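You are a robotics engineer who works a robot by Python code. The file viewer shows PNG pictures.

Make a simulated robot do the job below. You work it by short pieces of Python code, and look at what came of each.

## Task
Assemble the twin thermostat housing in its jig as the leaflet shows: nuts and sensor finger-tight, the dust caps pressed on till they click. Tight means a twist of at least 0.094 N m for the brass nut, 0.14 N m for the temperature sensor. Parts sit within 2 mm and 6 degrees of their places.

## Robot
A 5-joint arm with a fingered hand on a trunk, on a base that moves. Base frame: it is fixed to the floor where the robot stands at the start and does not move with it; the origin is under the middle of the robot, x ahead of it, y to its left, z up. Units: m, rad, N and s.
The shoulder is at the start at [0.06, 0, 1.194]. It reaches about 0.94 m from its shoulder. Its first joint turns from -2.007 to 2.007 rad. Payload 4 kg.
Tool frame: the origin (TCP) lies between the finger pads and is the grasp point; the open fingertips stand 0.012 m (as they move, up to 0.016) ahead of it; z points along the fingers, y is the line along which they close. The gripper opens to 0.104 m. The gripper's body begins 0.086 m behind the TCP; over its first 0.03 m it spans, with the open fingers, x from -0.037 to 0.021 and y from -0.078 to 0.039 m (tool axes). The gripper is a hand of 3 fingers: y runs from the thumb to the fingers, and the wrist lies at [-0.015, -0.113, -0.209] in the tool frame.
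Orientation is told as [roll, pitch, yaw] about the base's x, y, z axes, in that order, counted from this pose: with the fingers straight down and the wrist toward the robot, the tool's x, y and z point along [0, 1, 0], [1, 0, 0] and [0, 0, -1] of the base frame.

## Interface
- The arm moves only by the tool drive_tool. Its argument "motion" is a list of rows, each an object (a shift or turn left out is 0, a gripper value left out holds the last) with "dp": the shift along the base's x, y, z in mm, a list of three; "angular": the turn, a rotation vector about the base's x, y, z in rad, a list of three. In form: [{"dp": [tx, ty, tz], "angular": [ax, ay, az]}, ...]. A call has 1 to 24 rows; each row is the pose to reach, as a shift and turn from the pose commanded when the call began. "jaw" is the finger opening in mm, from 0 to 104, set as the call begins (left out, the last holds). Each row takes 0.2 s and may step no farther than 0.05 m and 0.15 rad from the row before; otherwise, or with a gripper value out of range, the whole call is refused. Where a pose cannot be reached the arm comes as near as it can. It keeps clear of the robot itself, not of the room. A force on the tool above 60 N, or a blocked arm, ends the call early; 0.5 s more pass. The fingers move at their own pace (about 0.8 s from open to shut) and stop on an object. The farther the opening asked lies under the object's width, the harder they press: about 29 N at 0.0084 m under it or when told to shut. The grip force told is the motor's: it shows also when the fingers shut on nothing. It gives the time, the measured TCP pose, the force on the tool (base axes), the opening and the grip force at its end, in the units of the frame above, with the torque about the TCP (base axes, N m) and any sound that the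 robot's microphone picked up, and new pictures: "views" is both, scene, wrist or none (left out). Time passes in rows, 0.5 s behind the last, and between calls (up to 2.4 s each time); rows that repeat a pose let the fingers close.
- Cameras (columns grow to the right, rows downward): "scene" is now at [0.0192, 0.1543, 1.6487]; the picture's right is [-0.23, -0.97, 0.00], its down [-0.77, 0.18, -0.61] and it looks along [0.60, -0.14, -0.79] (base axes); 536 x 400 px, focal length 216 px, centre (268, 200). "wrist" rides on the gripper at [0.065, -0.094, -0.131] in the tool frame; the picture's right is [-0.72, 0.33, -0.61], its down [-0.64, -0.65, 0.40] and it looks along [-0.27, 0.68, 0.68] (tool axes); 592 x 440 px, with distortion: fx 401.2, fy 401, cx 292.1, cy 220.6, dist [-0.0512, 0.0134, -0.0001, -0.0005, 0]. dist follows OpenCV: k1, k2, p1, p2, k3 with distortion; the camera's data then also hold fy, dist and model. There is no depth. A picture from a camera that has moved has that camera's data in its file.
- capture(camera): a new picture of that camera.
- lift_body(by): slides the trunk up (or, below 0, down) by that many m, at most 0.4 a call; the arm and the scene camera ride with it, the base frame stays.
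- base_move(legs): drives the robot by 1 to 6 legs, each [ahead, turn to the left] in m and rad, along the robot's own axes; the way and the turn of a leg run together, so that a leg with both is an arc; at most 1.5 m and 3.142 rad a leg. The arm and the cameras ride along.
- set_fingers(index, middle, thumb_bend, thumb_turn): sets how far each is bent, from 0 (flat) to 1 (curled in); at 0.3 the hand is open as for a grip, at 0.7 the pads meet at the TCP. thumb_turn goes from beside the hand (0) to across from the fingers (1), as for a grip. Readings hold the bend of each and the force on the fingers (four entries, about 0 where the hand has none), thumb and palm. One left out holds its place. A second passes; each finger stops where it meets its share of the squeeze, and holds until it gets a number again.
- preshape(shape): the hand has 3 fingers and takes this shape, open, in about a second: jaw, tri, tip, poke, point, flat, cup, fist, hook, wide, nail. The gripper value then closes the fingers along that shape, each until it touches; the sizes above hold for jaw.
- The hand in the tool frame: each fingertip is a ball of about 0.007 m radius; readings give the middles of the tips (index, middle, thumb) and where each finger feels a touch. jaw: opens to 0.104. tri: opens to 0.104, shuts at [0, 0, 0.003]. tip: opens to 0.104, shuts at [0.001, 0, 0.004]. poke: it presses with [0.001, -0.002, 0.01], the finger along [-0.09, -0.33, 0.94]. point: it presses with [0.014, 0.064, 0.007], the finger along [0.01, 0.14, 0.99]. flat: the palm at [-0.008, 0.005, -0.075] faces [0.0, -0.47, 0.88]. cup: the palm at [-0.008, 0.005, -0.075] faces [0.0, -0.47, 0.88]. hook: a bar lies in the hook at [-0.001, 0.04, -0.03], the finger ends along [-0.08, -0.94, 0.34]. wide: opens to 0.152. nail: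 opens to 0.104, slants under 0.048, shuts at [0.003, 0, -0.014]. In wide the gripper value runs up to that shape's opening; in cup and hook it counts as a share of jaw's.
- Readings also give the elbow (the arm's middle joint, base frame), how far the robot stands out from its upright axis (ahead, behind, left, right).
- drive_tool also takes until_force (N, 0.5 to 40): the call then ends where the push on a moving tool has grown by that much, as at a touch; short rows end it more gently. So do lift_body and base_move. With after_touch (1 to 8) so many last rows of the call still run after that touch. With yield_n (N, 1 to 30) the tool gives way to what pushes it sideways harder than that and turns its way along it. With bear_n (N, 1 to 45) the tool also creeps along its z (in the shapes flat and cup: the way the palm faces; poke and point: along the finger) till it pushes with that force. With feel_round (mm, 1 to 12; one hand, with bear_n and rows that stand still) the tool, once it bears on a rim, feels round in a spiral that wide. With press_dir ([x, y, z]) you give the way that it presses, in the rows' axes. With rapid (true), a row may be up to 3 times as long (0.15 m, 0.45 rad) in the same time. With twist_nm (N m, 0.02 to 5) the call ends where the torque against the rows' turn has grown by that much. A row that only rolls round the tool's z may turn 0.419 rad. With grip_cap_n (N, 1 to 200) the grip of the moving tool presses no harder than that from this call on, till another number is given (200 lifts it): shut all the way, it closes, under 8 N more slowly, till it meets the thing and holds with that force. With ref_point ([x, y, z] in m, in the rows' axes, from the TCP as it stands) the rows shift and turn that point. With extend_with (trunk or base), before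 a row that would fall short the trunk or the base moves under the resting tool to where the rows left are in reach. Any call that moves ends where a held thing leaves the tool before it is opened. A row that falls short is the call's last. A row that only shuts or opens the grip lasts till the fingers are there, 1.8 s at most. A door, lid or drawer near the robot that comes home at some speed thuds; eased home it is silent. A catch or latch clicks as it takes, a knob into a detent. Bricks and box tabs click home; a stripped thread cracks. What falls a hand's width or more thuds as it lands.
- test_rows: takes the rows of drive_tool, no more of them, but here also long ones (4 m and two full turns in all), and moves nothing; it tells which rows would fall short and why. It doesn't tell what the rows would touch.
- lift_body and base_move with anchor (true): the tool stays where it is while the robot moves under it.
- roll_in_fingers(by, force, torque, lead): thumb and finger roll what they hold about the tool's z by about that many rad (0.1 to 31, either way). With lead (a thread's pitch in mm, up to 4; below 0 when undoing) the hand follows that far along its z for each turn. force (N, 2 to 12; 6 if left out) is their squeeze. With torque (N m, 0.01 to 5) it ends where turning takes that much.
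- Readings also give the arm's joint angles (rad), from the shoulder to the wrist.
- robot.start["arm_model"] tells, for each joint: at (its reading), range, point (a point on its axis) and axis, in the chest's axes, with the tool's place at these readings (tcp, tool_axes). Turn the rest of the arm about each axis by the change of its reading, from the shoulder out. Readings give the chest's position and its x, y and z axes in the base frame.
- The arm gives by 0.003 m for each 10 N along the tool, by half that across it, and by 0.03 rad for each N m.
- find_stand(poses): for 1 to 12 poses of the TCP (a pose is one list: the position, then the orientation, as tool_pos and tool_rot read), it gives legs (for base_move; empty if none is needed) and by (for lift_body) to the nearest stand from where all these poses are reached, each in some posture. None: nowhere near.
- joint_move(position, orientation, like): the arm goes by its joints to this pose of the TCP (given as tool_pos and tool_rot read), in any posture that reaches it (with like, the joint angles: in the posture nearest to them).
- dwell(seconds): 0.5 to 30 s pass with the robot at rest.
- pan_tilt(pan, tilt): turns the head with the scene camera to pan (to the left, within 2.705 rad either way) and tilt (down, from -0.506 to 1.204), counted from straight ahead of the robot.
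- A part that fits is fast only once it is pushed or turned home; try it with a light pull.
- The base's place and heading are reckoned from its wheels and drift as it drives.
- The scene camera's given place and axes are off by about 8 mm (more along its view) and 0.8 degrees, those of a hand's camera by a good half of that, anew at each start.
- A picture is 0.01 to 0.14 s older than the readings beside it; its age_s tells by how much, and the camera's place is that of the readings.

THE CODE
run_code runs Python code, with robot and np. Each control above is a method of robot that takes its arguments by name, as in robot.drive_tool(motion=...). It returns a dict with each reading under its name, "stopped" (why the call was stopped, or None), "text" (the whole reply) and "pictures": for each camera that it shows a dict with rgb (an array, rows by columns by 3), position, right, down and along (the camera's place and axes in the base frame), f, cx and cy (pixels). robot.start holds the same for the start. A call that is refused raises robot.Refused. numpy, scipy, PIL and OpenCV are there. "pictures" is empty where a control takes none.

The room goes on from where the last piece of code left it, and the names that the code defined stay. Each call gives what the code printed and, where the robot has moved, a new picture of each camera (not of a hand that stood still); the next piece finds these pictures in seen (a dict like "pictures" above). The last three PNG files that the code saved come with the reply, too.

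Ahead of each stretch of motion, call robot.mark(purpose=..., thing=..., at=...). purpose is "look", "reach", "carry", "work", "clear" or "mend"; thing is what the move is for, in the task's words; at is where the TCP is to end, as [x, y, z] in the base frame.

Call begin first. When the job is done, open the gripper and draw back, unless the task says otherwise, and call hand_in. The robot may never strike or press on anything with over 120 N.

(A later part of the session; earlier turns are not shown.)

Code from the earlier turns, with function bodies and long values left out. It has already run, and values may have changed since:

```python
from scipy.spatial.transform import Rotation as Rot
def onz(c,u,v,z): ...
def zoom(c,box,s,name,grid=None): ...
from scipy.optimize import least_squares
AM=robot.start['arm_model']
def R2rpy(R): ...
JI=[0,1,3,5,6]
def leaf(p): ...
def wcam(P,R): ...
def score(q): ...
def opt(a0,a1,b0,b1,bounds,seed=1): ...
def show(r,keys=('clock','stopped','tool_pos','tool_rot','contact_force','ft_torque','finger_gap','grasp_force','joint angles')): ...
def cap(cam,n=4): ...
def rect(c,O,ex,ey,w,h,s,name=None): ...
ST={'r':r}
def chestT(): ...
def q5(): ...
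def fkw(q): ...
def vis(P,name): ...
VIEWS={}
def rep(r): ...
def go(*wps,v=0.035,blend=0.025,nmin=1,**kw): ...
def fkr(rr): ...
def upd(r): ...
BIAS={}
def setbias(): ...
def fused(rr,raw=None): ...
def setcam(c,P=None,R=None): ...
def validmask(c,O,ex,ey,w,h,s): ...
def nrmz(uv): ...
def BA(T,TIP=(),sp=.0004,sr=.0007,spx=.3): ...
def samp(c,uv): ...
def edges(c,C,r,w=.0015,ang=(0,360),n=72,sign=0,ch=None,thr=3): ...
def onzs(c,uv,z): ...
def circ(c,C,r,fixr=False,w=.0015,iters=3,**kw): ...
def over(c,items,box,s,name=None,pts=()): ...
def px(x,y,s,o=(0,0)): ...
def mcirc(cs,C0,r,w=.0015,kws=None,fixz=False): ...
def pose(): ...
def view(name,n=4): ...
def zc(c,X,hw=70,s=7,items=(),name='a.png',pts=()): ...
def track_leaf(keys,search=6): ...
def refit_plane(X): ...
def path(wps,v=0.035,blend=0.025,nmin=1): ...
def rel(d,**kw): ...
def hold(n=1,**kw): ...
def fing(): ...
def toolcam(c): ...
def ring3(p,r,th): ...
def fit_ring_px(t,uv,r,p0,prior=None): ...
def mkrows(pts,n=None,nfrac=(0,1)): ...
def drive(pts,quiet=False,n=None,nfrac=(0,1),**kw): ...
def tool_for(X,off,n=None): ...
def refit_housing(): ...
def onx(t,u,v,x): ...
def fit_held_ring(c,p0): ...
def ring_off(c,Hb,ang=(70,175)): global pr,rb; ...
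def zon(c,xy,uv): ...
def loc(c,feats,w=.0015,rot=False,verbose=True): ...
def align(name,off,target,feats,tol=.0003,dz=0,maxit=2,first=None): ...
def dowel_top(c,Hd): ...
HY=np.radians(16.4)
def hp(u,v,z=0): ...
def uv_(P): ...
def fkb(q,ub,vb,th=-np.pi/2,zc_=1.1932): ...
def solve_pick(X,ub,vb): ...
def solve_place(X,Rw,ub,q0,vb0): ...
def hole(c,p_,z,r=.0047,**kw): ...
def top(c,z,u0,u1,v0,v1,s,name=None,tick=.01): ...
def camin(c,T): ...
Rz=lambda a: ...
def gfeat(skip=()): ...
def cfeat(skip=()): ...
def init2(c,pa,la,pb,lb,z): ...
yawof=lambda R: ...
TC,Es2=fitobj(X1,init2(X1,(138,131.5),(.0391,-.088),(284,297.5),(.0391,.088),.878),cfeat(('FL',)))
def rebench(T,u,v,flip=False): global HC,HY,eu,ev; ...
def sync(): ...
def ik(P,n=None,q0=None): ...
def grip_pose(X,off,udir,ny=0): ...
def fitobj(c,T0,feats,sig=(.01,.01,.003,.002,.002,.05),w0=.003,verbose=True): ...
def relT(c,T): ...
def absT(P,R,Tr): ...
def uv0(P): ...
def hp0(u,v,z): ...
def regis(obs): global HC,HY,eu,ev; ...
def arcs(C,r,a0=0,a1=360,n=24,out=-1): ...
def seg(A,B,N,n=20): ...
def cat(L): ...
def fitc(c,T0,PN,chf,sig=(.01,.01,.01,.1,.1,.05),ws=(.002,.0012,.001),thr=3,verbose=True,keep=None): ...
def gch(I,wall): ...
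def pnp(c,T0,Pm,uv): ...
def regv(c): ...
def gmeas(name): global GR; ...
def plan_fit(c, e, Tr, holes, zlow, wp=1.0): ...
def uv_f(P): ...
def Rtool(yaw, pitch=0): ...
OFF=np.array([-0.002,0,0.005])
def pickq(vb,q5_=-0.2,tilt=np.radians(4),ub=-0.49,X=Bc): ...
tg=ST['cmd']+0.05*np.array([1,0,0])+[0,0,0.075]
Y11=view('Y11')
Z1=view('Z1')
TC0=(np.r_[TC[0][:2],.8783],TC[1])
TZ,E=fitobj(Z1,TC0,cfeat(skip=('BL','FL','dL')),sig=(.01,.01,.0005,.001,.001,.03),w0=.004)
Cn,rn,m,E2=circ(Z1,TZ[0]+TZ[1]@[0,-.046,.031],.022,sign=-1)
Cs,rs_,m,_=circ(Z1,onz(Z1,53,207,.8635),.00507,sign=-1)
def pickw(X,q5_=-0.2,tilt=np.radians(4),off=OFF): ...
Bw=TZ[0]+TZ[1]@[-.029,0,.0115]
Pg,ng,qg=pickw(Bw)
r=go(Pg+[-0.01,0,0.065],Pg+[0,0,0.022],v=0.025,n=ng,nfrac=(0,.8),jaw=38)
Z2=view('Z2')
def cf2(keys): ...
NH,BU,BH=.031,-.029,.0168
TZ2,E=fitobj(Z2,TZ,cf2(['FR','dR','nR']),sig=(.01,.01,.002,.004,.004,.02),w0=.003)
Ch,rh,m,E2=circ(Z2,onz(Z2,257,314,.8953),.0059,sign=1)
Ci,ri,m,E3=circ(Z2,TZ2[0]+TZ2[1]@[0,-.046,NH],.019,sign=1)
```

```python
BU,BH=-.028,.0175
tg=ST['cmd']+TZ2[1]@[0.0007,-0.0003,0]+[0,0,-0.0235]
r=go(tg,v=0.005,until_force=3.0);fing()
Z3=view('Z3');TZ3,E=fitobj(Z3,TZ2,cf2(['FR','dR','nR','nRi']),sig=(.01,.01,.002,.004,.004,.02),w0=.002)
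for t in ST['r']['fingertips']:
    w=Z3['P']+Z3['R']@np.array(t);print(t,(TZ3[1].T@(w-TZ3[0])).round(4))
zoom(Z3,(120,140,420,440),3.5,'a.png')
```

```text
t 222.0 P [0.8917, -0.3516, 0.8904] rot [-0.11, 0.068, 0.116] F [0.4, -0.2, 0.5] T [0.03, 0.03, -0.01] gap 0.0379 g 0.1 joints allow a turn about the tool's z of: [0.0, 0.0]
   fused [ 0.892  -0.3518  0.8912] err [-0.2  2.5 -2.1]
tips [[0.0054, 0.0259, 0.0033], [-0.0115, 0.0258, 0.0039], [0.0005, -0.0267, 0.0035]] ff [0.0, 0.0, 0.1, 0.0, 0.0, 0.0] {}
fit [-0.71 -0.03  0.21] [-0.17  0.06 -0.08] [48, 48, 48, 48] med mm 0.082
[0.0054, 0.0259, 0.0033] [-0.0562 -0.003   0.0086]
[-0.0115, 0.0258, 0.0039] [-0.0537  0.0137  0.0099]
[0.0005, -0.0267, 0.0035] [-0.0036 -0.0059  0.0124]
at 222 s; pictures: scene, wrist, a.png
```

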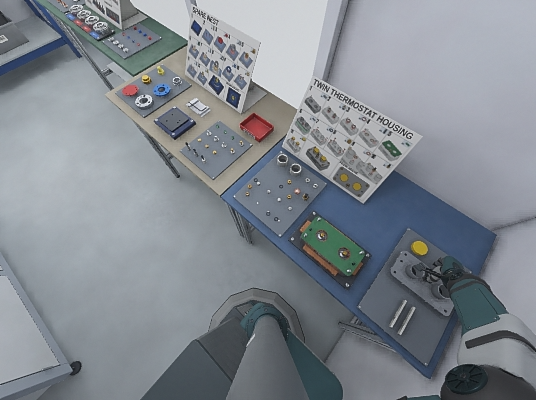

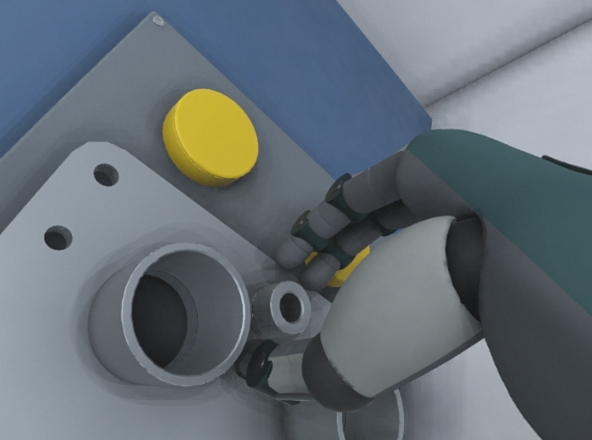

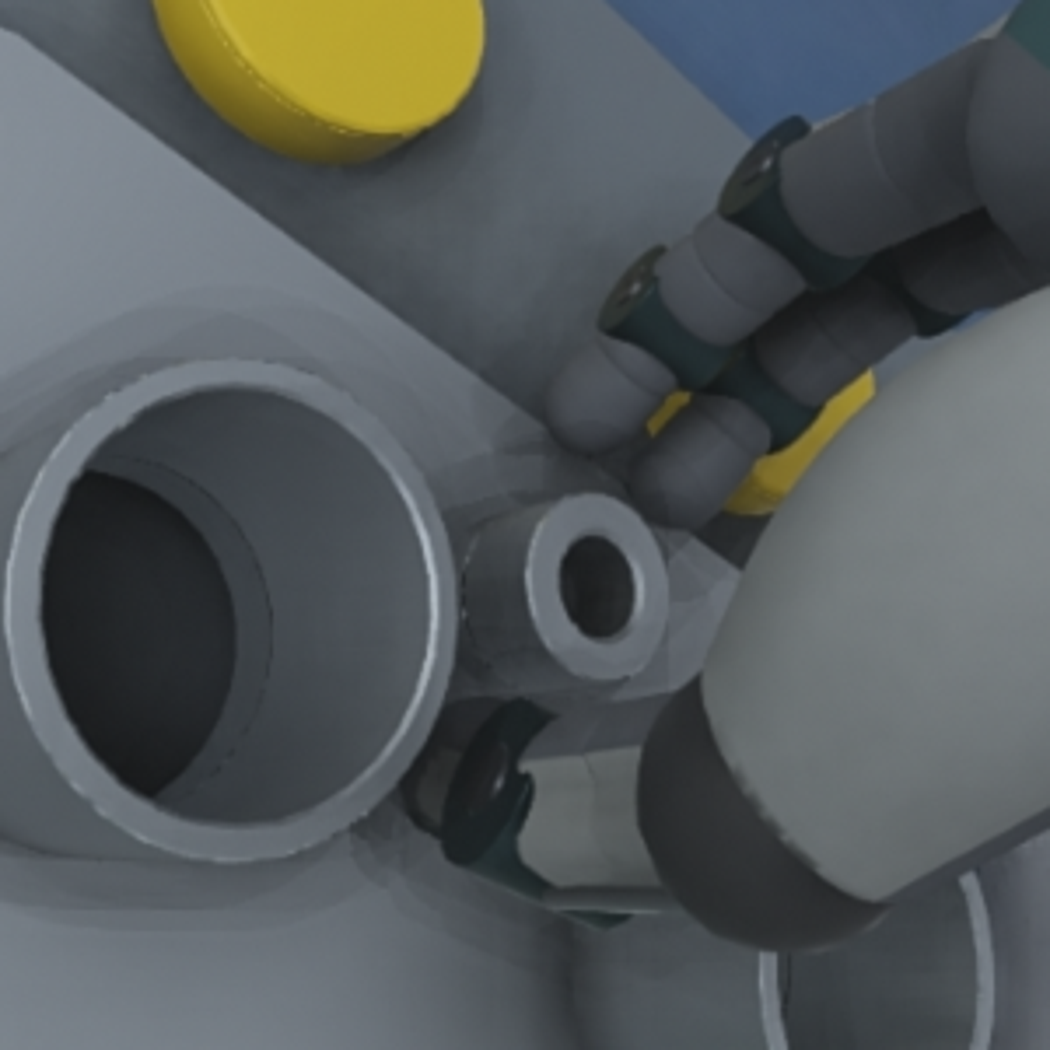

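```python
tg=ST['cmd']+TZ2[1]@[0.001,0,0]
r=drive([tg]*5,jaw=0,grip_cap_n=200);fing()
Z4=view('Z4');TZ4,E=fitobj(Z4,TZ3,cf2(['FR','dR','nR','nRi']),sig=(.01,.01,.002,.02,.02,.05),w0=.002)
for t in ST['r']['fingertips']:
    w=Z4['P']+Z4['R']@np.array(t);print(t,(TZ4[1].T@(w-TZ4[0])).round(4))
zoom(Z4,(120,140,420,440),3.5,'a.png')
```

```text
t 223.5 P [0.8912, -0.352, 0.8903] rot [-0.11, 0.065, 0.115] F [-1.8, 0.0, 0.3] T [0.08, -0.22, 0.0] gap 0.0212 g 20.4 mean force: [0.44, 0.2, 0.16] touch: [[0.0054, 0.0245, 0.0121], [-0.0085, 0.0093, 0.0036], [0.0003, -0.011, 0.0021]] joints allow a turn about the tool's z of: [0.0, 0.0]
   fused [ 0.8914 -0.3524  0.891 ] err [ 0.1  2.2 -2.3]
tips [[0.0067, 0.0221, 0.0044], [-0.0101, 0.0131, 0.0038], [0.0009, -0.0161, 0.0017]] ff [10.1, 5.1, 0.1, 0.0, 14.4, 0.0] {'touch': [[0.0054, 0.0245, 0.0121], [-0.0085, 0.0093, 0.0036], [0.0003, -0.011, 0.0021]]}
fit [ 0.22 -0.25 -0.14] [ 0.01 -0.19 -0.02] [48, 48, 48, 48] med mm 0.085
[0.0067, 0.0221, 0.0044] [-0.0518 -0.0047  0.0073]
[-0.0101, 0.0131, 0.0038] [-0.0406  0.0104  0.0104]
[0.0009, -0.0161, 0.0017] [-0.0135 -0.005   0.0131]
at 223 s; pictures: scene, wrist, a.png
```

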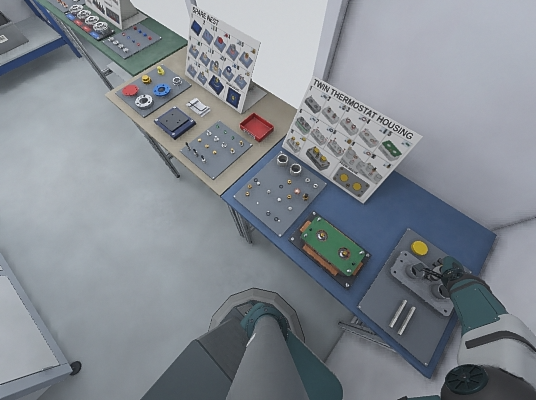

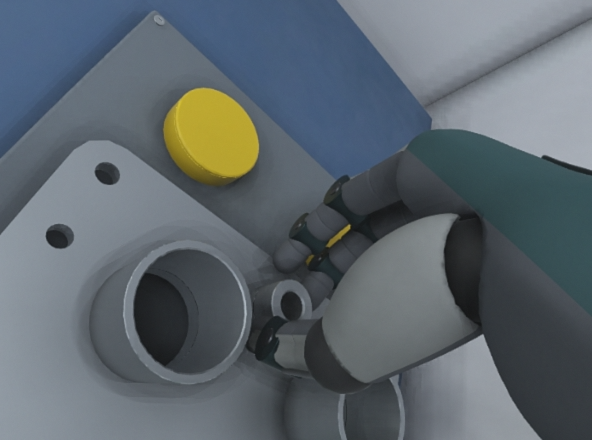

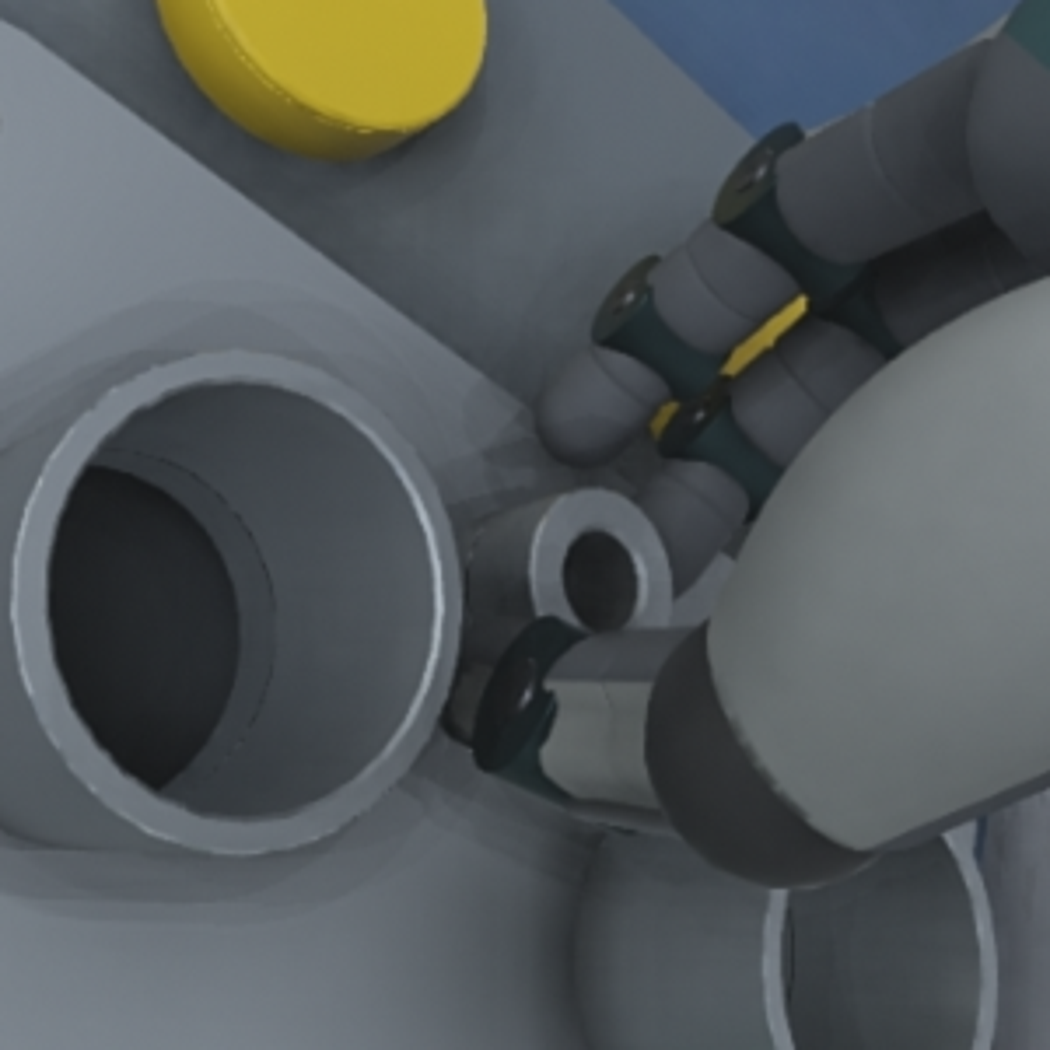

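```python
tg=ST['cmd']+[0,0,0.010]
robot.mark(purpose='carry',thing='cover',at=tg.tolist())
r=drive(list(path([tg],0.002))+[tg,tg]);fing()
Z5=view('Z5');TZ5,E=fitobj(Z5,absT(Z5['P'],Z5['R'],relT(Z4,TZ4)),cf2(['FR','dR','nR','nRi']),sig=(.01,.01,.01,.1,.1,.1),w0=.003);print(TZ5[0],TZ5[1][2],yawof(TZ5[1]))
for t in ST['r']['fingertips']:
    w=Z5['P']+Z5['R']@np.array(t);print(t,(TZ5[1].T@(w-TZ5[0])).round(4))
over(Z5,[],(10,120,420,440),2.8,'a.png',pts=E)
```

```text
t 225.2 P [0.8916, -0.3524, 0.9016] rot [-0.11, 0.065, 0.115] F [0.2, 0.2, -4.0] T [0.06, -0.11, 0.03] gap 0.0178 g 28.9 mean force: [-0.2, -0.44, -4.44] touch: [[0.0047, 0.0142, 0.003], [-0.0068, 0.0109, 0.0062], [0.0015, -0.0083, 0.0006]] joints allow a turn about the tool's z of: [0.0, 0.0]
   fused [ 0.8911 -0.3525  0.9012] err [-0.2  2.  -2.2]
tips [[0.0069, 0.0168, 0.0019], [-0.0115, 0.013, 0.0027], [0.0011, -0.0123, 0.0024]] ff [15.0, 12.8, 0.1, 0.0, 21.3, 0.0] {'touch': [[0.0047, 0.0142, 0.003], [-0.0068, 0.0109, 0.0062], [0.0015, -0.0083, 0.0006]]}
fit [ 3.87  2.3  -1.48] [ 4.51 -1.63  1.6 ] [48, 48, 47, 48] med mm 0.081
[ 0.8667 -0.3601  0.8861] [-0.0474 -0.0681  0.9965] -163.21422930140383
[0.0069, 0.0168, 0.0019] [-0.0431 -0.0043  0.0092]
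[-0.0115, 0.013, 0.0027] [-0.0363  0.013   0.0122]
[0.0011, -0.0123, 0.0024] [-0.0136 -0.0039  0.0128]
at 225 s; pictures: scene, wrist, a.png
```

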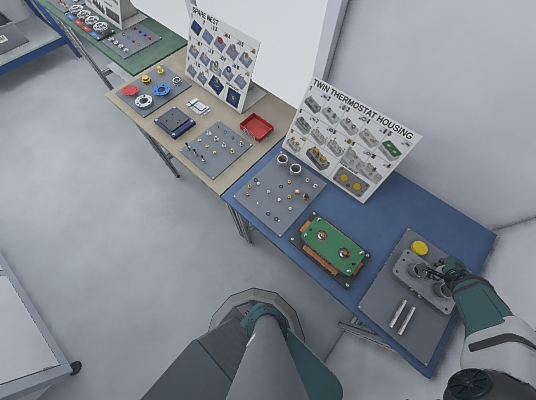

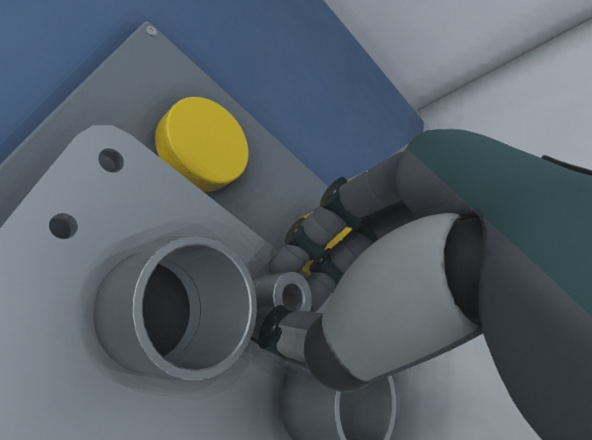

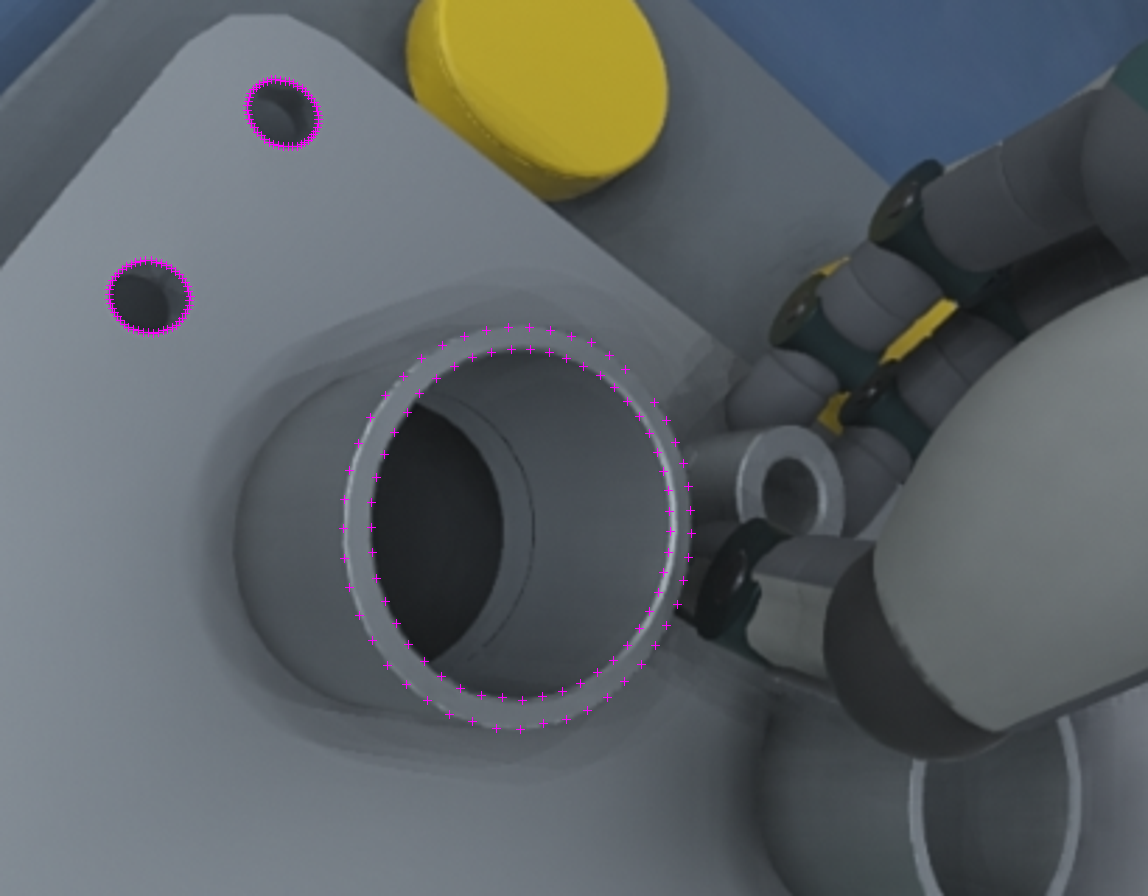

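```python
CR=relT(Z5,TZ5)
def place_sol(CR,ub=-0.49,z=0.91):
    Rw=CR[1].T;Xp=np.array([0,0,z])-Rw@CR[0]
    x,e=solve_place(Xp,Rw,ub,[-1.27,0.96,1.36,1.4,2.9],0.2);return x,e
print(place_sol(CR),place_sol(relT(Z4,TZ4)))
```

```text
(array([-1.1079,  1.0498,  1.1811,  1.481 ,  2.7924,  0.2936]), np.float64(1.2201697985325666e-13)) (array([-1.2606,  0.9732,  1.3459,  1.4115,  2.9413,  0.2142]), np.float64(1.2375517277618542e-14))
at 225 s; pictures: none, as the robot has not moved
```

```python
def fkt(q): p,R=fkw(q);return p+R@BIAS['p'],R
def qrows(qs):
    q0,R0_,e=ik(ST['cmd']);p0=fkt(q0)[0];rows=[]
    for q in qs:
        p,R=fkt(q);rows.append({'dp':((p-p0)*1000).round(2).tolist(),'angular':Rot.from_matrix(R@R0_.T).as_rotvec().round(5).tolist()})
    return rows
def qdrive(qs,**kw):
    r=upd(robot.drive_tool(motion=qrows(qs),**kw));p,R=fkt(qs[-1])
    if r['stopped']: sync()
    else: ST['cmd']=p;ST['n']=R.T@[0,0,-1.]
    rep(r);print('   q',q5(),'want',np.round(qs[-1],3));return r
AX=np.array([0,.6018,.7986]);AP=np.array([-.0151,.044,0])
def phi_of(q):
    p,R=fkt(q);a=R@AX;h=ST['r']['robot x, y, heading'][2]-q[0]*SG;return np.arctan2(a[0]*np.cos(h)+a[1]*np.sin(h),-a[2])
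qa=ik(ST['cmd'])[0];SG=1
print(qa,np.degrees(phi_of(qa)),np.array(AM['axis'])[JI])
def solveq(A,phi,q5_,q0):
    def f(x):
        q=np.r_[x,q5_];p,R=fkt(q);return np.r_[p+R@AP-A,.3*(phi_of(q)-phi)]
    s=least_squares(f,q0[:4]);assert np.abs(s.fun).max()<1e-4;return np.r_[s.x,q5_]
p,R=fkt(qa);A0=p+R@AP;ph0=phi_of(qa);print('A0',uv_(A0))
xs,_=place_sol(CR);qp=xs[:5];ph1=phi_of(qp);pp,Rp=fkt(qp);print(np.degrees(ph1),uv_(pp+Rp@AP))
sm=lambda t:np.clip(t,0,1)**2*(3-2*np.clip(t,0,1))
def trap(t,a=.2):
    t=np.clip(t,0,1);v=1/(1-a);return np.where(t<a,v*t*t/(2*a),np.where(t>1-a,1-v*(1-t)**2/(2*a),v*(t-a/2)))
A1=hp(0.0,-0.215,0.075);A2=hp(-0.04,-0.235,0.062)
N=47;qs=[];q=qa
for i in range(1,N+1):
    A=A0.copy();A[2]+=(A1[2]-A0[2])*sm(i/11);A[:2]+=(A1-A0)[:2]*sm((i-3)/13);A+=(A2-A1)*sm((i-36)/11)
    ph=ph0*(1-sm((i-5)/11))+ph1*sm((i-37)/10);r5=qa[4]+(qp[4]-qa[4])*trap((i-13)/28,.15)
    q=solveq(A,ph,float(r5),q);qs.append(q)
Cc=np.array([[sx*.053,sy*.102,-.008] for sx in(1,-1) for sy in(1,-1)]);prev=fkt(qa)
for i,q in enumerate(qs):
    p,R=fkt(q);T=absT(p,R,CR);U=np.array([uv_f(T[0]+T[1]@c) for c in Cc]);g=R.T@[0,0,-1.]
    if i%2==0: print(i,q.round(2),'zmin %.3f vmin %.3f umax %.3f'%(U[:,2].min(),U[:,1].min(),U[:,0].max()),'g',g.round(2),'step %.3f %.3f'%(np.linalg.norm(p-prev[0]),Rot.from_matrix(R@prev[1].T).magnitude()))
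    prev=(p,R)
print(robot.test_rows(motion=qrows(qs[:24]))['text'])
```

```text
[-1.2608  0.9494  1.4681  0.1391 -0.1964] 33.48741535417611 [[ 0.      0.0001 -1.    ]
 [-0.9378  0.3471  0.0001]
 [-0.9378  0.3471  0.0001]
 [-0.9378  0.3471  0.0001]
 [ 0.2088  0.5644 -0.7986]]
A0 [ 0.179  -0.3191  0.9019]
-32.70575091032466 [-0.0696 -0.3148  0.9223]
0 [-1.26  0.95  1.47  0.14 -0.2 ] zmin 0.872 vmin -0.400 umax 0.168 g [0.11 0.07 0.99] step 0.002 0.000
2 [-1.26  0.92  1.48  0.16 -0.2 ] zmin 0.884 vmin -0.400 umax 0.168 g [0.11 0.07 0.99] step 0.007 0.000
4 [-1.26  0.86  1.54  0.16 -0.2 ] zmin 0.902 vmin -0.394 umax 0.157 g [0.11 0.07 0.99] step 0.014 0.003
6 [-1.28  0.76  1.65  0.2  -0.2 ] zmin 0.926 vmin -0.378 umax 0.128 g [0.1  0.12 0.99] step 0.022 0.038
8 [-1.29  0.66  1.71  0.36 -0.2 ] zmin 0.940 vmin -0.356 umax 0.087 g [0.08 0.24 0.97] step 0.025 0.070
10 [-1.31  0.61  1.74  0.54 -0.2 ] zmin 0.945 vmin -0.335 umax 0.043 g [0.05 0.39 0.92] step 0.023 0.080
12 [-1.33  0.6   1.74  0.7  -0.2 ] zmin 0.945 vmin -0.317 umax 0.006 g [0.02 0.51 0.86] step 0.018 0.070
14 [-1.35  0.59  1.74  0.8  -0.14] zmin 0.945 vmin -0.300 umax -0.014 g [0.   0.59 0.81] step 0.009 0.054
16 [-1.35  0.59  1.73  0.81  0.04] zmin 0.945 vmin -0.284 umax 0.006 g [-0.   0.6  0.8] step 0.004 0.104
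18 [-1.35  0.59  1.73  0.81  0.29] zmin 0.945 vmin -0.272 umax 0.036 g [-0.   0.6  0.8] step 0.005 0.125
20 [-1.35  0.6   1.73  0.81  0.54] zmin 0.945 vmin -0.257 umax 0.065 g [-0.   0.6  0.8] step 0.005 0.125
22 [-1.35  0.6   1.73  0.81  0.8 ] zmin 0.945 vmin -0.239 umax 0.089 g [-0.   0.6  0.8] step 0.005 0.125
24 [-1.35  0.6   1.73  0.81  1.05] zmin 0.945 vmin -0.220 umax 0.108 g [-0.   0.6  0.8] step 0.005 0.125
26 [-1.35  0.6   1.73  0.81  1.3 ] zmin 0.945 vmin -0.201 umax 0.120 g [-0.   0.6  0.8] step 0.005 0.126
28 [-1.35  0.6   1.73  0.81  1.55] zmin 0.945 vmin -0.212 umax 0.126 g [-0.   0.6  0.8] step 0.005 0.126
30 [-1.35  0.6   1.73  0.81  1.8 ] zmin 0.945 vmin -0.243 umax 0.146 g [0.  0.6 0.8] step 0.005 0.126
32 [-1.35  0.6   1.73  0.81  2.05] zmin 0.945 vmin -0.273 umax 0.157 g [0.  0.6 0.8] step 0.005 0.126
34 [-1.35  0.6   1.73  0.82  2.3 ] zmin 0.945 vmin -0.298 umax 0.157 g [0.  0.6 0.8] step 0.005 0.126
36 [-1.35  0.6   1.73  0.81  2.55] zmin 0.945 vmin -0.319 umax 0.147 g [0.  0.6 0.8] step 0.005 0.127
38 [-1.34  0.63  1.69  0.89  2.73] zmin 0.943 vmin -0.334 umax 0.132 g [0.02 0.56 0.83] step 0.007 0.091
40 [-1.32  0.71  1.57  1.07  2.79] zmin 0.942 vmin -0.342 umax 0.122 g [0.07 0.44 0.9 ] step 0.007 0.081
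42 [-1.31  0.82  1.41  1.28  2.79] zmin 0.941 vmin -0.348 umax 0.114 g [0.12 0.29 0.95] step 0.008 0.085
44 [-1.29  0.93  1.27  1.46  2.79] zmin 0.941 vmin -0.353 umax 0.104 g [0.17 0.16 0.97] step 0.006 0.064
46 [-1.29  0.97  1.21  1.53  2.79] zmin 0.942 vmin -0.354 umax 0.099 g [0.18 0.1  0.98] step 0.001 0.016
every row is in reach
fingertips at the last pose, as now bent (base frame): [[0.739, -0.277, 0.989], [0.722, -0.286, 0.99], [0.72, -0.263, 1.006]]
at 225 s; pictures: scene, wrist
```

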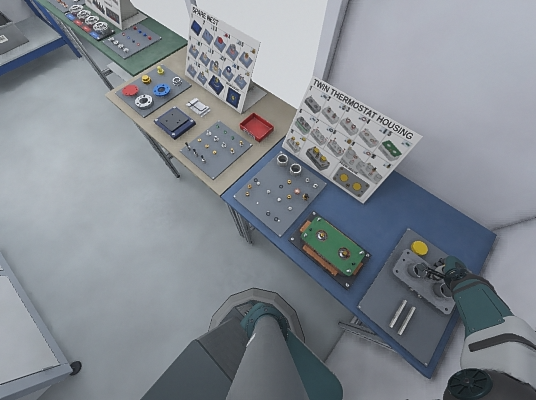

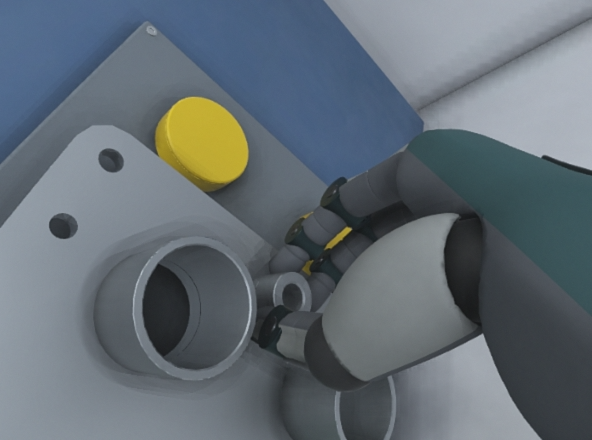

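```python
A1=hp(-0.01,-0.215,0.075);A2=hp(-0.075,-0.24,0.062)
qs=[];q=qa
for i in range(1,N+1):
    A=A0.copy();A[2]+=(A1[2]-A0[2])*sm(i/11);A[:2]+=(A1-A0)[:2]*sm((i-3)/13);A+=(A2-A1)*sm((i-33)/14)
    ph=ph0*(1-sm((i-5)/11))+ph1*sm((i-37)/10);r5=qa[4]+(qp[4]-qa[4])*trap((i-13)/28,.15)
    q=solveq(A,ph,float(r5),q);qs.append(q)
robot.mark(purpose='carry',thing='cover',at=hp(-0.028,0,0.03).tolist())
r=qdrive(qs[:23]);fing()
def cmeas(name,keys=('FR','dR','nR','nRi'),w0=.004):
    global CR
    c=view(name);T,E=fitobj(c,absT(c['P'],c['R'],CR),cf2(keys),sig=(.01,.01,.01,.1,.1,.1),w0=w0);CR=relT(c,T)
    print('tips in cover',[(CR[1].T@(np.array(t)-CR[0])).round(4).tolist() for t in ST['r']['fingertips']])
    over(c,[],(0,0,592,440),2,'a.png',pts=E);return c,T
Z6,T=cmeas('Z6');print(place_sol(CR))
```

```text
t 230.3 P [0.7108, -0.2768, 1.0008] rot [0.0, 0.646, -0.758] F [0.8, -0.4, -4.7] T [-0.07, -0.12, 0.0] gap 0.017 g 29.3 touch: [[0.0038, 0.014, 0.0033], [-0.0091, 0.0106, 0.0047], [0.0006, -0.008, 0.0009]] joints allow a turn about the tool's z of: [0.0, 0.0]
   q [-1.347  0.576  1.775  0.791  0.798] want [-1.345  0.573  1.773  0.795  0.796]
tips [[0.0054, 0.0167, 0.0025], [-0.0125, 0.0119, 0.003], [0.0021, -0.0122, 0.0022]] ff [17.5, 13.9, 0.1, 0.0, 20.9, 0.1] {'touch': [[0.0038, 0.014, 0.0033], [-0.0091, 0.0106, 0.0047], [0.0006, -0.008, 0.0009]]}
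fit [-1.39 -0.95 -2.6 ] [-0.4  -4.84  1.04] [48, 48, 47, 48] med mm 0.107
tips in cover [[-0.0428, -0.0029, 0.0082], [-0.0345, 0.0131, 0.0125], [-0.0145, -0.0067, 0.0138]]
(array([-0.9651,  1.1602,  0.9451,  1.5664,  2.6886,  0.3774]), np.float64(1.1970893026846952e-14))
at 230 s; pictures: scene, wrist, a.png
```

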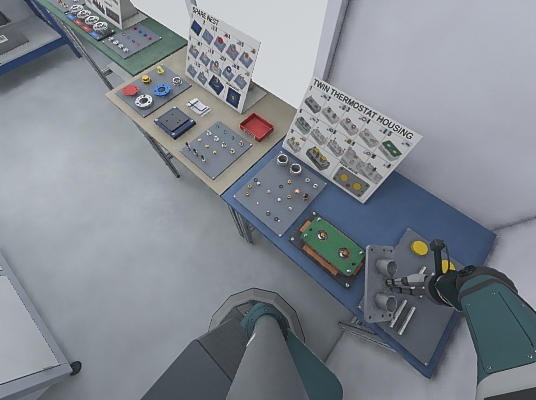

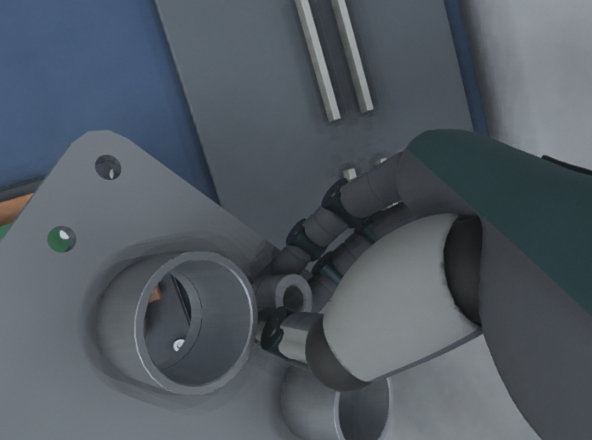

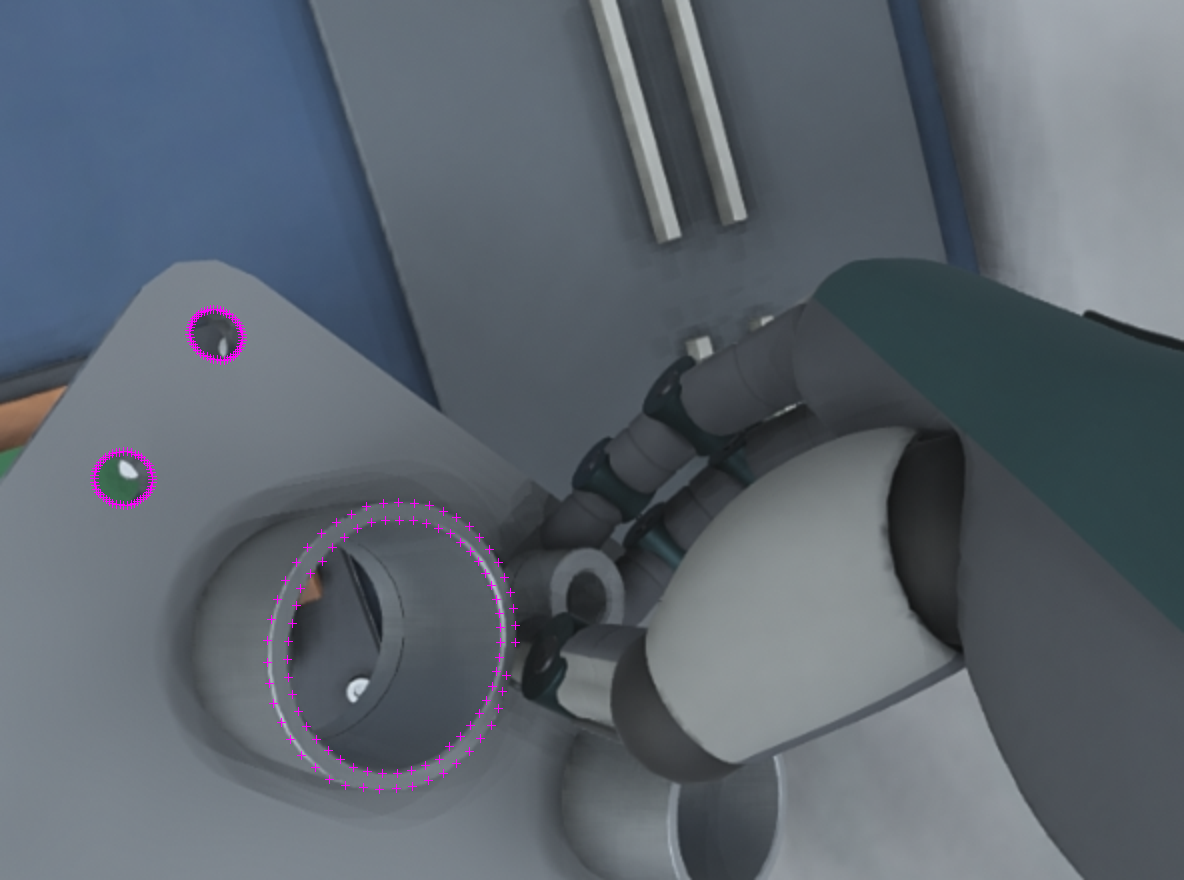

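```python
xs,_=place_sol(CR);qp=xs[:5];ph1=phi_of(qp);print(np.degrees(ph1))
qa=qs[22];q=qa;qs2=[]
for i in range(1,25):
    A=A1+(A2-A1)*sm((i-10)/14)
    ph=ph1*sm((i-14)/10);r5=qa[4]+(qp[4]-qa[4])*trap(i/19,.2)
    q=solveq(A,ph,float(r5),q);qs2.append(q)
prev=fkt(qa);mx=0
for i,q in enumerate(qs2):
    p,R=fkt(q);T=absT(p,R,CR);U=np.array([uv_f(T[0]+T[1]@c) for c in Cc]);mx=max(mx,Rot.from_matrix(R@prev[1].T).magnitude());prev=(p,R)
    assert U[:,2].min()>.932 and U[:,1].min()>-.39,(i,U)
print(mx,U)
r=qdrive(qs2);fing()
Z7,T=cmeas('Z7');print(place_sol(CR),uv_(T[0]),T[1][2],yawof(T[1]))
```

```text
-30.400602970634267
0.13339330006470834 [[ 0.0161 -0.1306  0.943 ]
 [ 0.0737 -0.3263  0.943 ]
 [-0.0855 -0.1605  0.9431]
 [-0.028  -0.3562  0.943 ]]
t 235.5 P [0.7148, -0.3544, 0.9638] rot [-0.226, 0.151, -2.83] F [0.2, 0.6, -4.5] T [-0.09, 0.13, -0.05] gap 0.0178 g 29.3 touch: [[0.0036, 0.0138, 0.0031], [-0.0078, 0.0107, 0.0045], [0.0, -0.0079, 0.0011]] joints allow a turn about the tool's z of: [0.0, 0.0]
   q [-1.258  0.848  1.438  1.389  2.69 ] want [-1.255  0.849  1.43   1.393  2.689]
tips [[0.0064, 0.016, 0.0022], [-0.011, 0.0131, 0.004], [-0.0001, -0.0132, 0.0011]] ff [19.1, 17.9, 0.1, 0.0, 22.6, 0.0] {'touch': [[0.0036, 0.0138, 0.0031], [-0.0078, 0.0107, 0.0045], [0.0, -0.0079, 0.0011]]}
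fit [ 1.38 -0.63 -0.55] [-4.72 -2.71  1.65] [48, 48, 42, 48] med mm 0.124
tips in cover [[-0.0433, -0.0024, 0.0086], [-0.0362, 0.0133, 0.0127], [-0.0143, -0.0049, 0.0156]]
(array([-0.8667,  1.535 ,  0.2147,  1.9715,  2.5876,  0.4417]), np.float64(0.006782454637267349)) [-0.0061 -0.2418  0.9491] [-0.0091 -0.0925  0.9957] 33.432549670505075
at 235 s; pictures: scene, wrist, a.png
```

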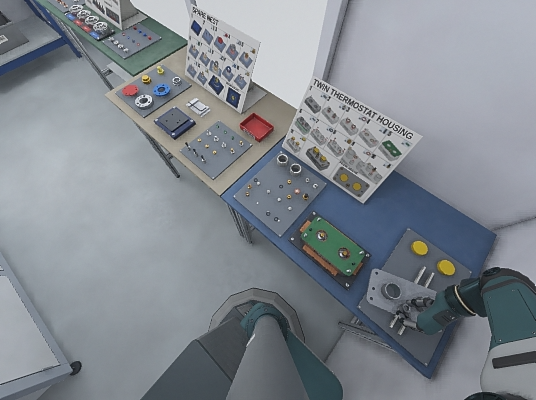

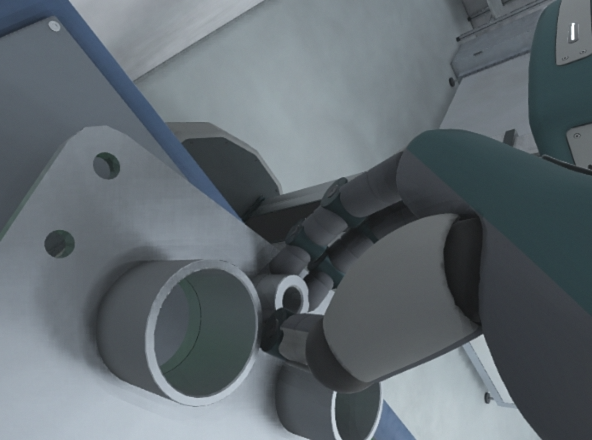

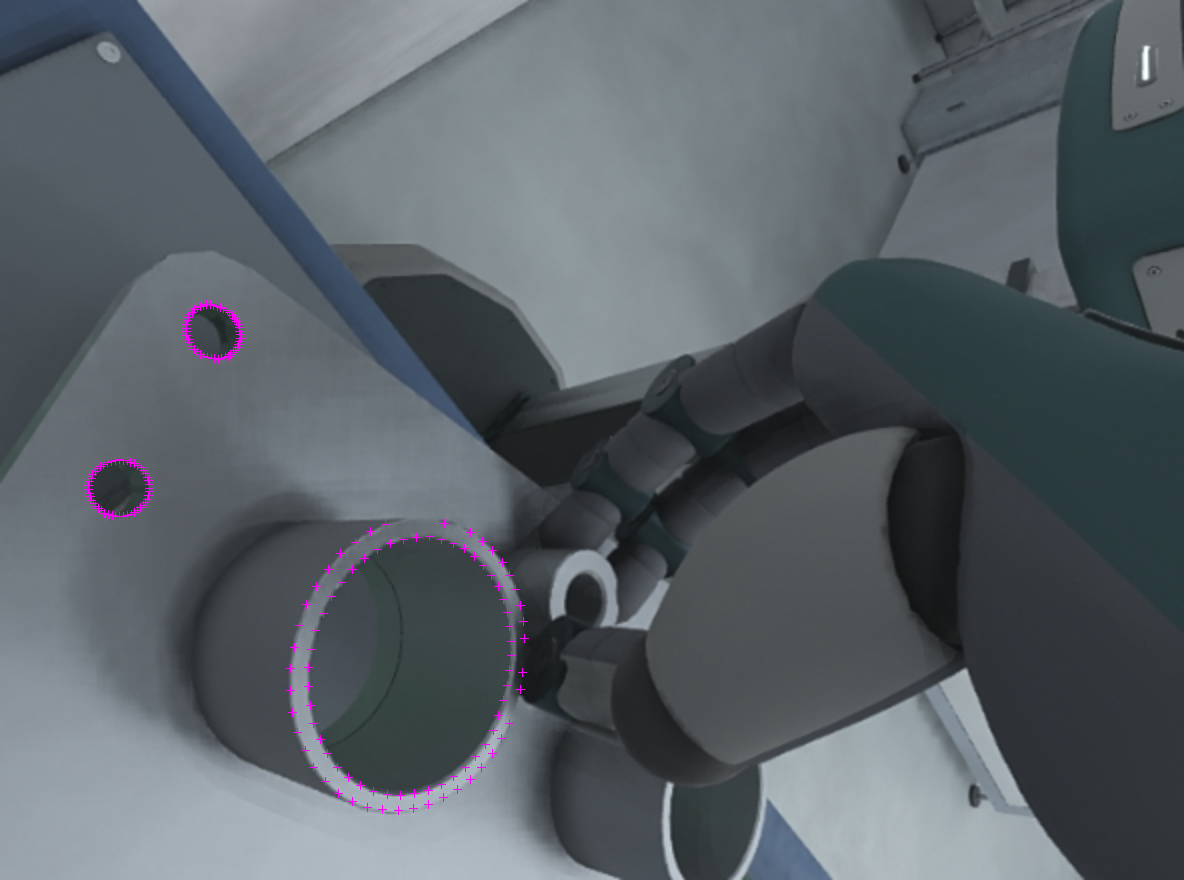

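```python
zoom(Z6,(280,0,400,200),5,'a.png',grid=10)
for p in((334,120),(368,109),(348,170),(381,158)): print(p,uv_(onz(Z6,*p,.870)))
zoom(VIEWS['X12'],(210,300,320,440),6,'b.png',grid=10)
for p in((238,430),(287,437)): print(p,uv_(onz(VIEWS['X12'],*p,.870)))
def setdown(uc,vc,q5_,z):
    def f(x):
        q=np.r_[x,q5_];p,R=fkt(q);T=absT(p,R,CR);return np.r_[T[0]-hp(uc,vc,z-.9),.3*T[1][2,0]]
    s=least_squares(f,q5()[:4]);q=np.r_[s.x,q5_];p,R=fkt(q);T=absT(p,R,CR);return q,T
for q5_ in(2.6,2.8,2.9,2.98):
    q,T=setdown(-0.042,-0.30,q5_,.886);print(q.round(3),'yaw',round(yawof(T[1])-np.degrees(HY),1),'az',round(-90-np.degrees(q[0]),1),'side',np.degrees(np.arcsin(T[1][2,1])).round(1),np.array([uv_f(T[0]+T[1]@c) for c in Cc]).round(3).tolist())
```

```text
(334, 120) [ 0.0591 -0.28    0.87  ]
(368, 109) [ 0.0601 -0.3111  0.87  ]
(348, 170) [ 0.0186 -0.2801  0.87  ]
(381, 158) [ 0.0196 -0.3111  0.87  ]
(238, 430) [-0.0777 -0.2828  0.87  ]
(287, 437) [-0.0747 -0.3141  0.87  ]
[-1.112  0.961  1.444  1.297  2.6  ] yaw 14.2 az -26.3 side -2.3 [[-0.016, -0.189, 0.874], [0.034, -0.386, 0.882], [-0.118, -0.215, 0.874], [-0.068, -0.412, 0.882]]
[-1.138  0.904  1.541  1.185  2.8  ] yaw 5.7 az -24.8 side -9.4 [[0.001, -0.196, 0.862], [0.021, -0.396, 0.895], [-0.105, -0.206, 0.862], [-0.085, -0.407, 0.895]]
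[-1.151  0.887  1.571  1.147  2.9  ] yaw 1.4 az -24.0 side -12.3 [[0.009, -0.201, 0.856], [0.013, -0.4, 0.9], [-0.097, -0.203, 0.856], [-0.092, -0.403, 0.9]]
[-1.162  0.877  1.589  1.123  2.98 ] yaw -2.1 az -23.4 side -14.5 [[0.015, -0.205, 0.853], [0.007, -0.403, 0.904], [-0.091, -0.201, 0.853], [-0.099, -0.399, 0.904]]
at 235 s; pictures: a.png, b.png
```

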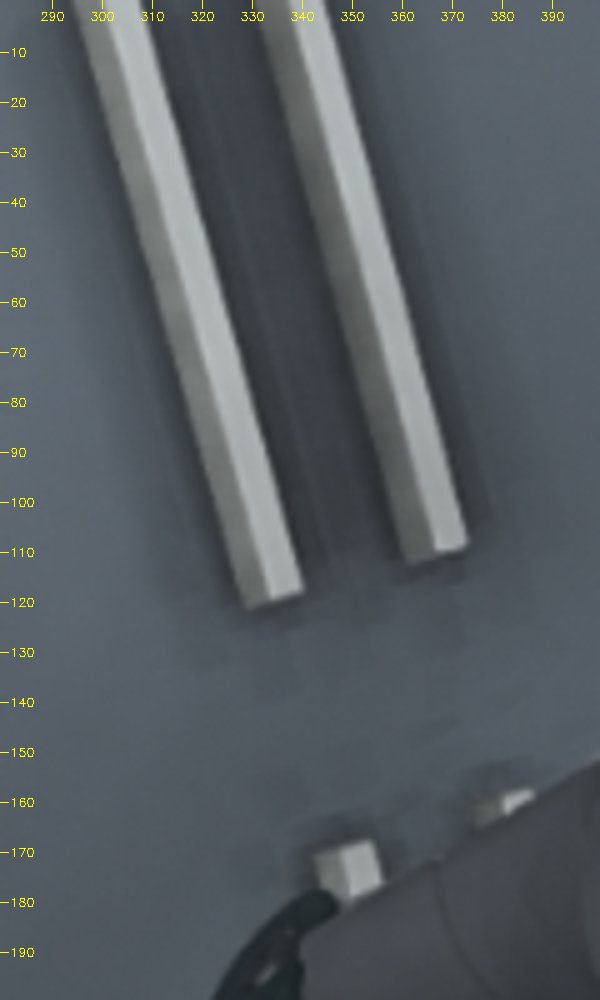

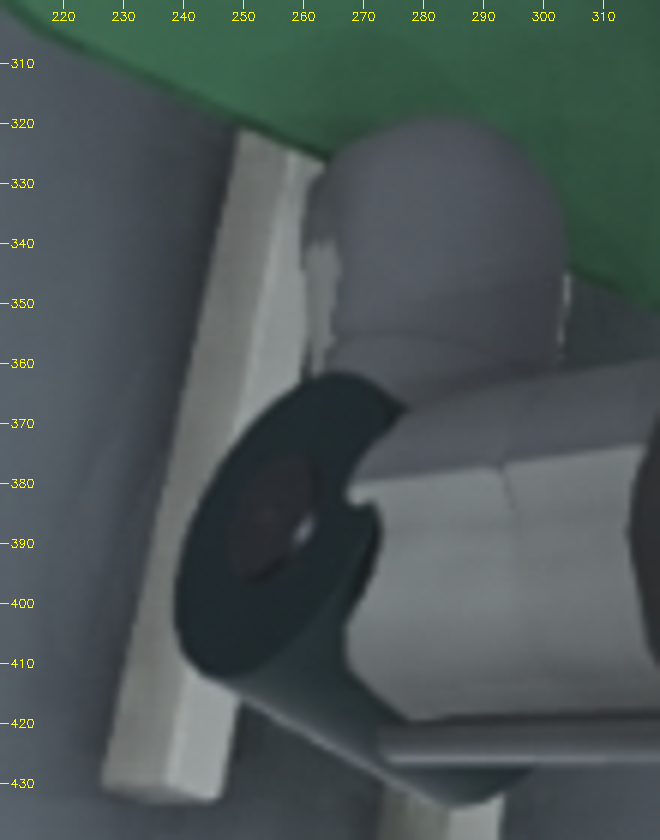

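```python
gp=CR[0]+CR[1]@[-.028,0,.0125]
qf,Tf=setdown(-0.042,-0.2985,2.98,.891);phf=phi_of(qf)
def solveg(X,phi,q5_,q0,off):
    def f(x):
        q=np.r_[x,q5_];p,R=fkt(q);return np.r_[p+R@off-X,.3*(phi_of(q)-phi)]
    s=least_squares(f,q0[:4]);assert np.abs(s.fun).max()<1e-4;return np.r_[s.x,q5_]
qa=ik(ST['cmd'])[0];p,R=fkt(qa);G0=p+R@gp;pha=phi_of(qa)
G1=hp(-0.070,-0.2905,0.008);G2=hp(-0.070,-0.2985,-0.0105)
qs3=[];q=qa
for i in range(1,9):
    t=sm(i/8*.9)/sm(.9);G=G0+(G1-G0)*np.r_[[sm(i/7)]*2,t];q=solveg(G,pha+(phf-pha)*sm(i/7),qa[4]+(2.98-qa[4])*float(sm(i/7)),q,gp);qs3.append(q)
for i in range(1,9):
    q=solveg(G1+(G2-G1)*i/8,phf,2.98,q,gp);qs3.append(q)
for q in qs3[::3]:
    p,R=fkt(q);T=absT(p,R,CR);print(np.array([uv_f(T[0]+T[1]@c) for c in Cc]).round(3).tolist())
robot.mark(purpose='mend',thing='cover',at=fkt(qs3[-1])[0].tolist())
r=qdrive(qs3);fing()
Z8=view('Z8');zoom(Z8,(0,0,592,440),2,'a.png',grid=50)
```

```text
[[0.015, -0.135, 0.93], [0.074, -0.329, 0.951], [-0.087, -0.166, 0.93], [-0.028, -0.36, 0.951]]
[[0.015, -0.171, 0.899], [0.037, -0.37, 0.938], [-0.091, -0.183, 0.899], [-0.068, -0.381, 0.939]]
[[0.013, -0.199, 0.868], [0.008, -0.396, 0.919], [-0.093, -0.196, 0.868], [-0.098, -0.394, 0.919]]
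[[0.014, -0.201, 0.858], [0.008, -0.399, 0.909], [-0.092, -0.198, 0.858], [-0.098, -0.396, 0.909]]
[[0.014, -0.205, 0.851], [0.007, -0.402, 0.902], [-0.092, -0.201, 0.851], [-0.099, -0.398, 0.902]]
[[0.015, -0.208, 0.844], [0.007, -0.406, 0.895], [-0.091, -0.204, 0.844], [-0.099, -0.401, 0.895]]
t 239.1 P [0.6912, -0.4099, 0.8948] rot [-0.071, 0.201, 3.124] F [0.2, 0.6, 2.6] T [0.11, 0.21, -0.01] gap 0.0179 g 29.1 touch: [[0.0053, 0.0118, 0.0025], [-0.006, 0.0065, 0.0068], [0.0007, -0.01, 0.0007]] joints allow a turn about the tool's z of: [0.0, 0.0]
   q [-1.159  0.892  1.588  1.112  2.983] want [-1.157  0.898  1.579  1.112  2.98 ]
tips [[0.0058, 0.0157, 0.002], [-0.0098, 0.0111, 0.0005], [0.0014, -0.0141, 0.0023]] ff [12.7, 13.3, 0.1, 0.1, 23.6, 0.1] {'touch': [[0.0053, 0.0118, 0.0025], [-0.006, 0.0065, 0.0068], [0.0007, -0.01, 0.0007]]}
at 239 s; pictures: scene, wrist, a.png
```

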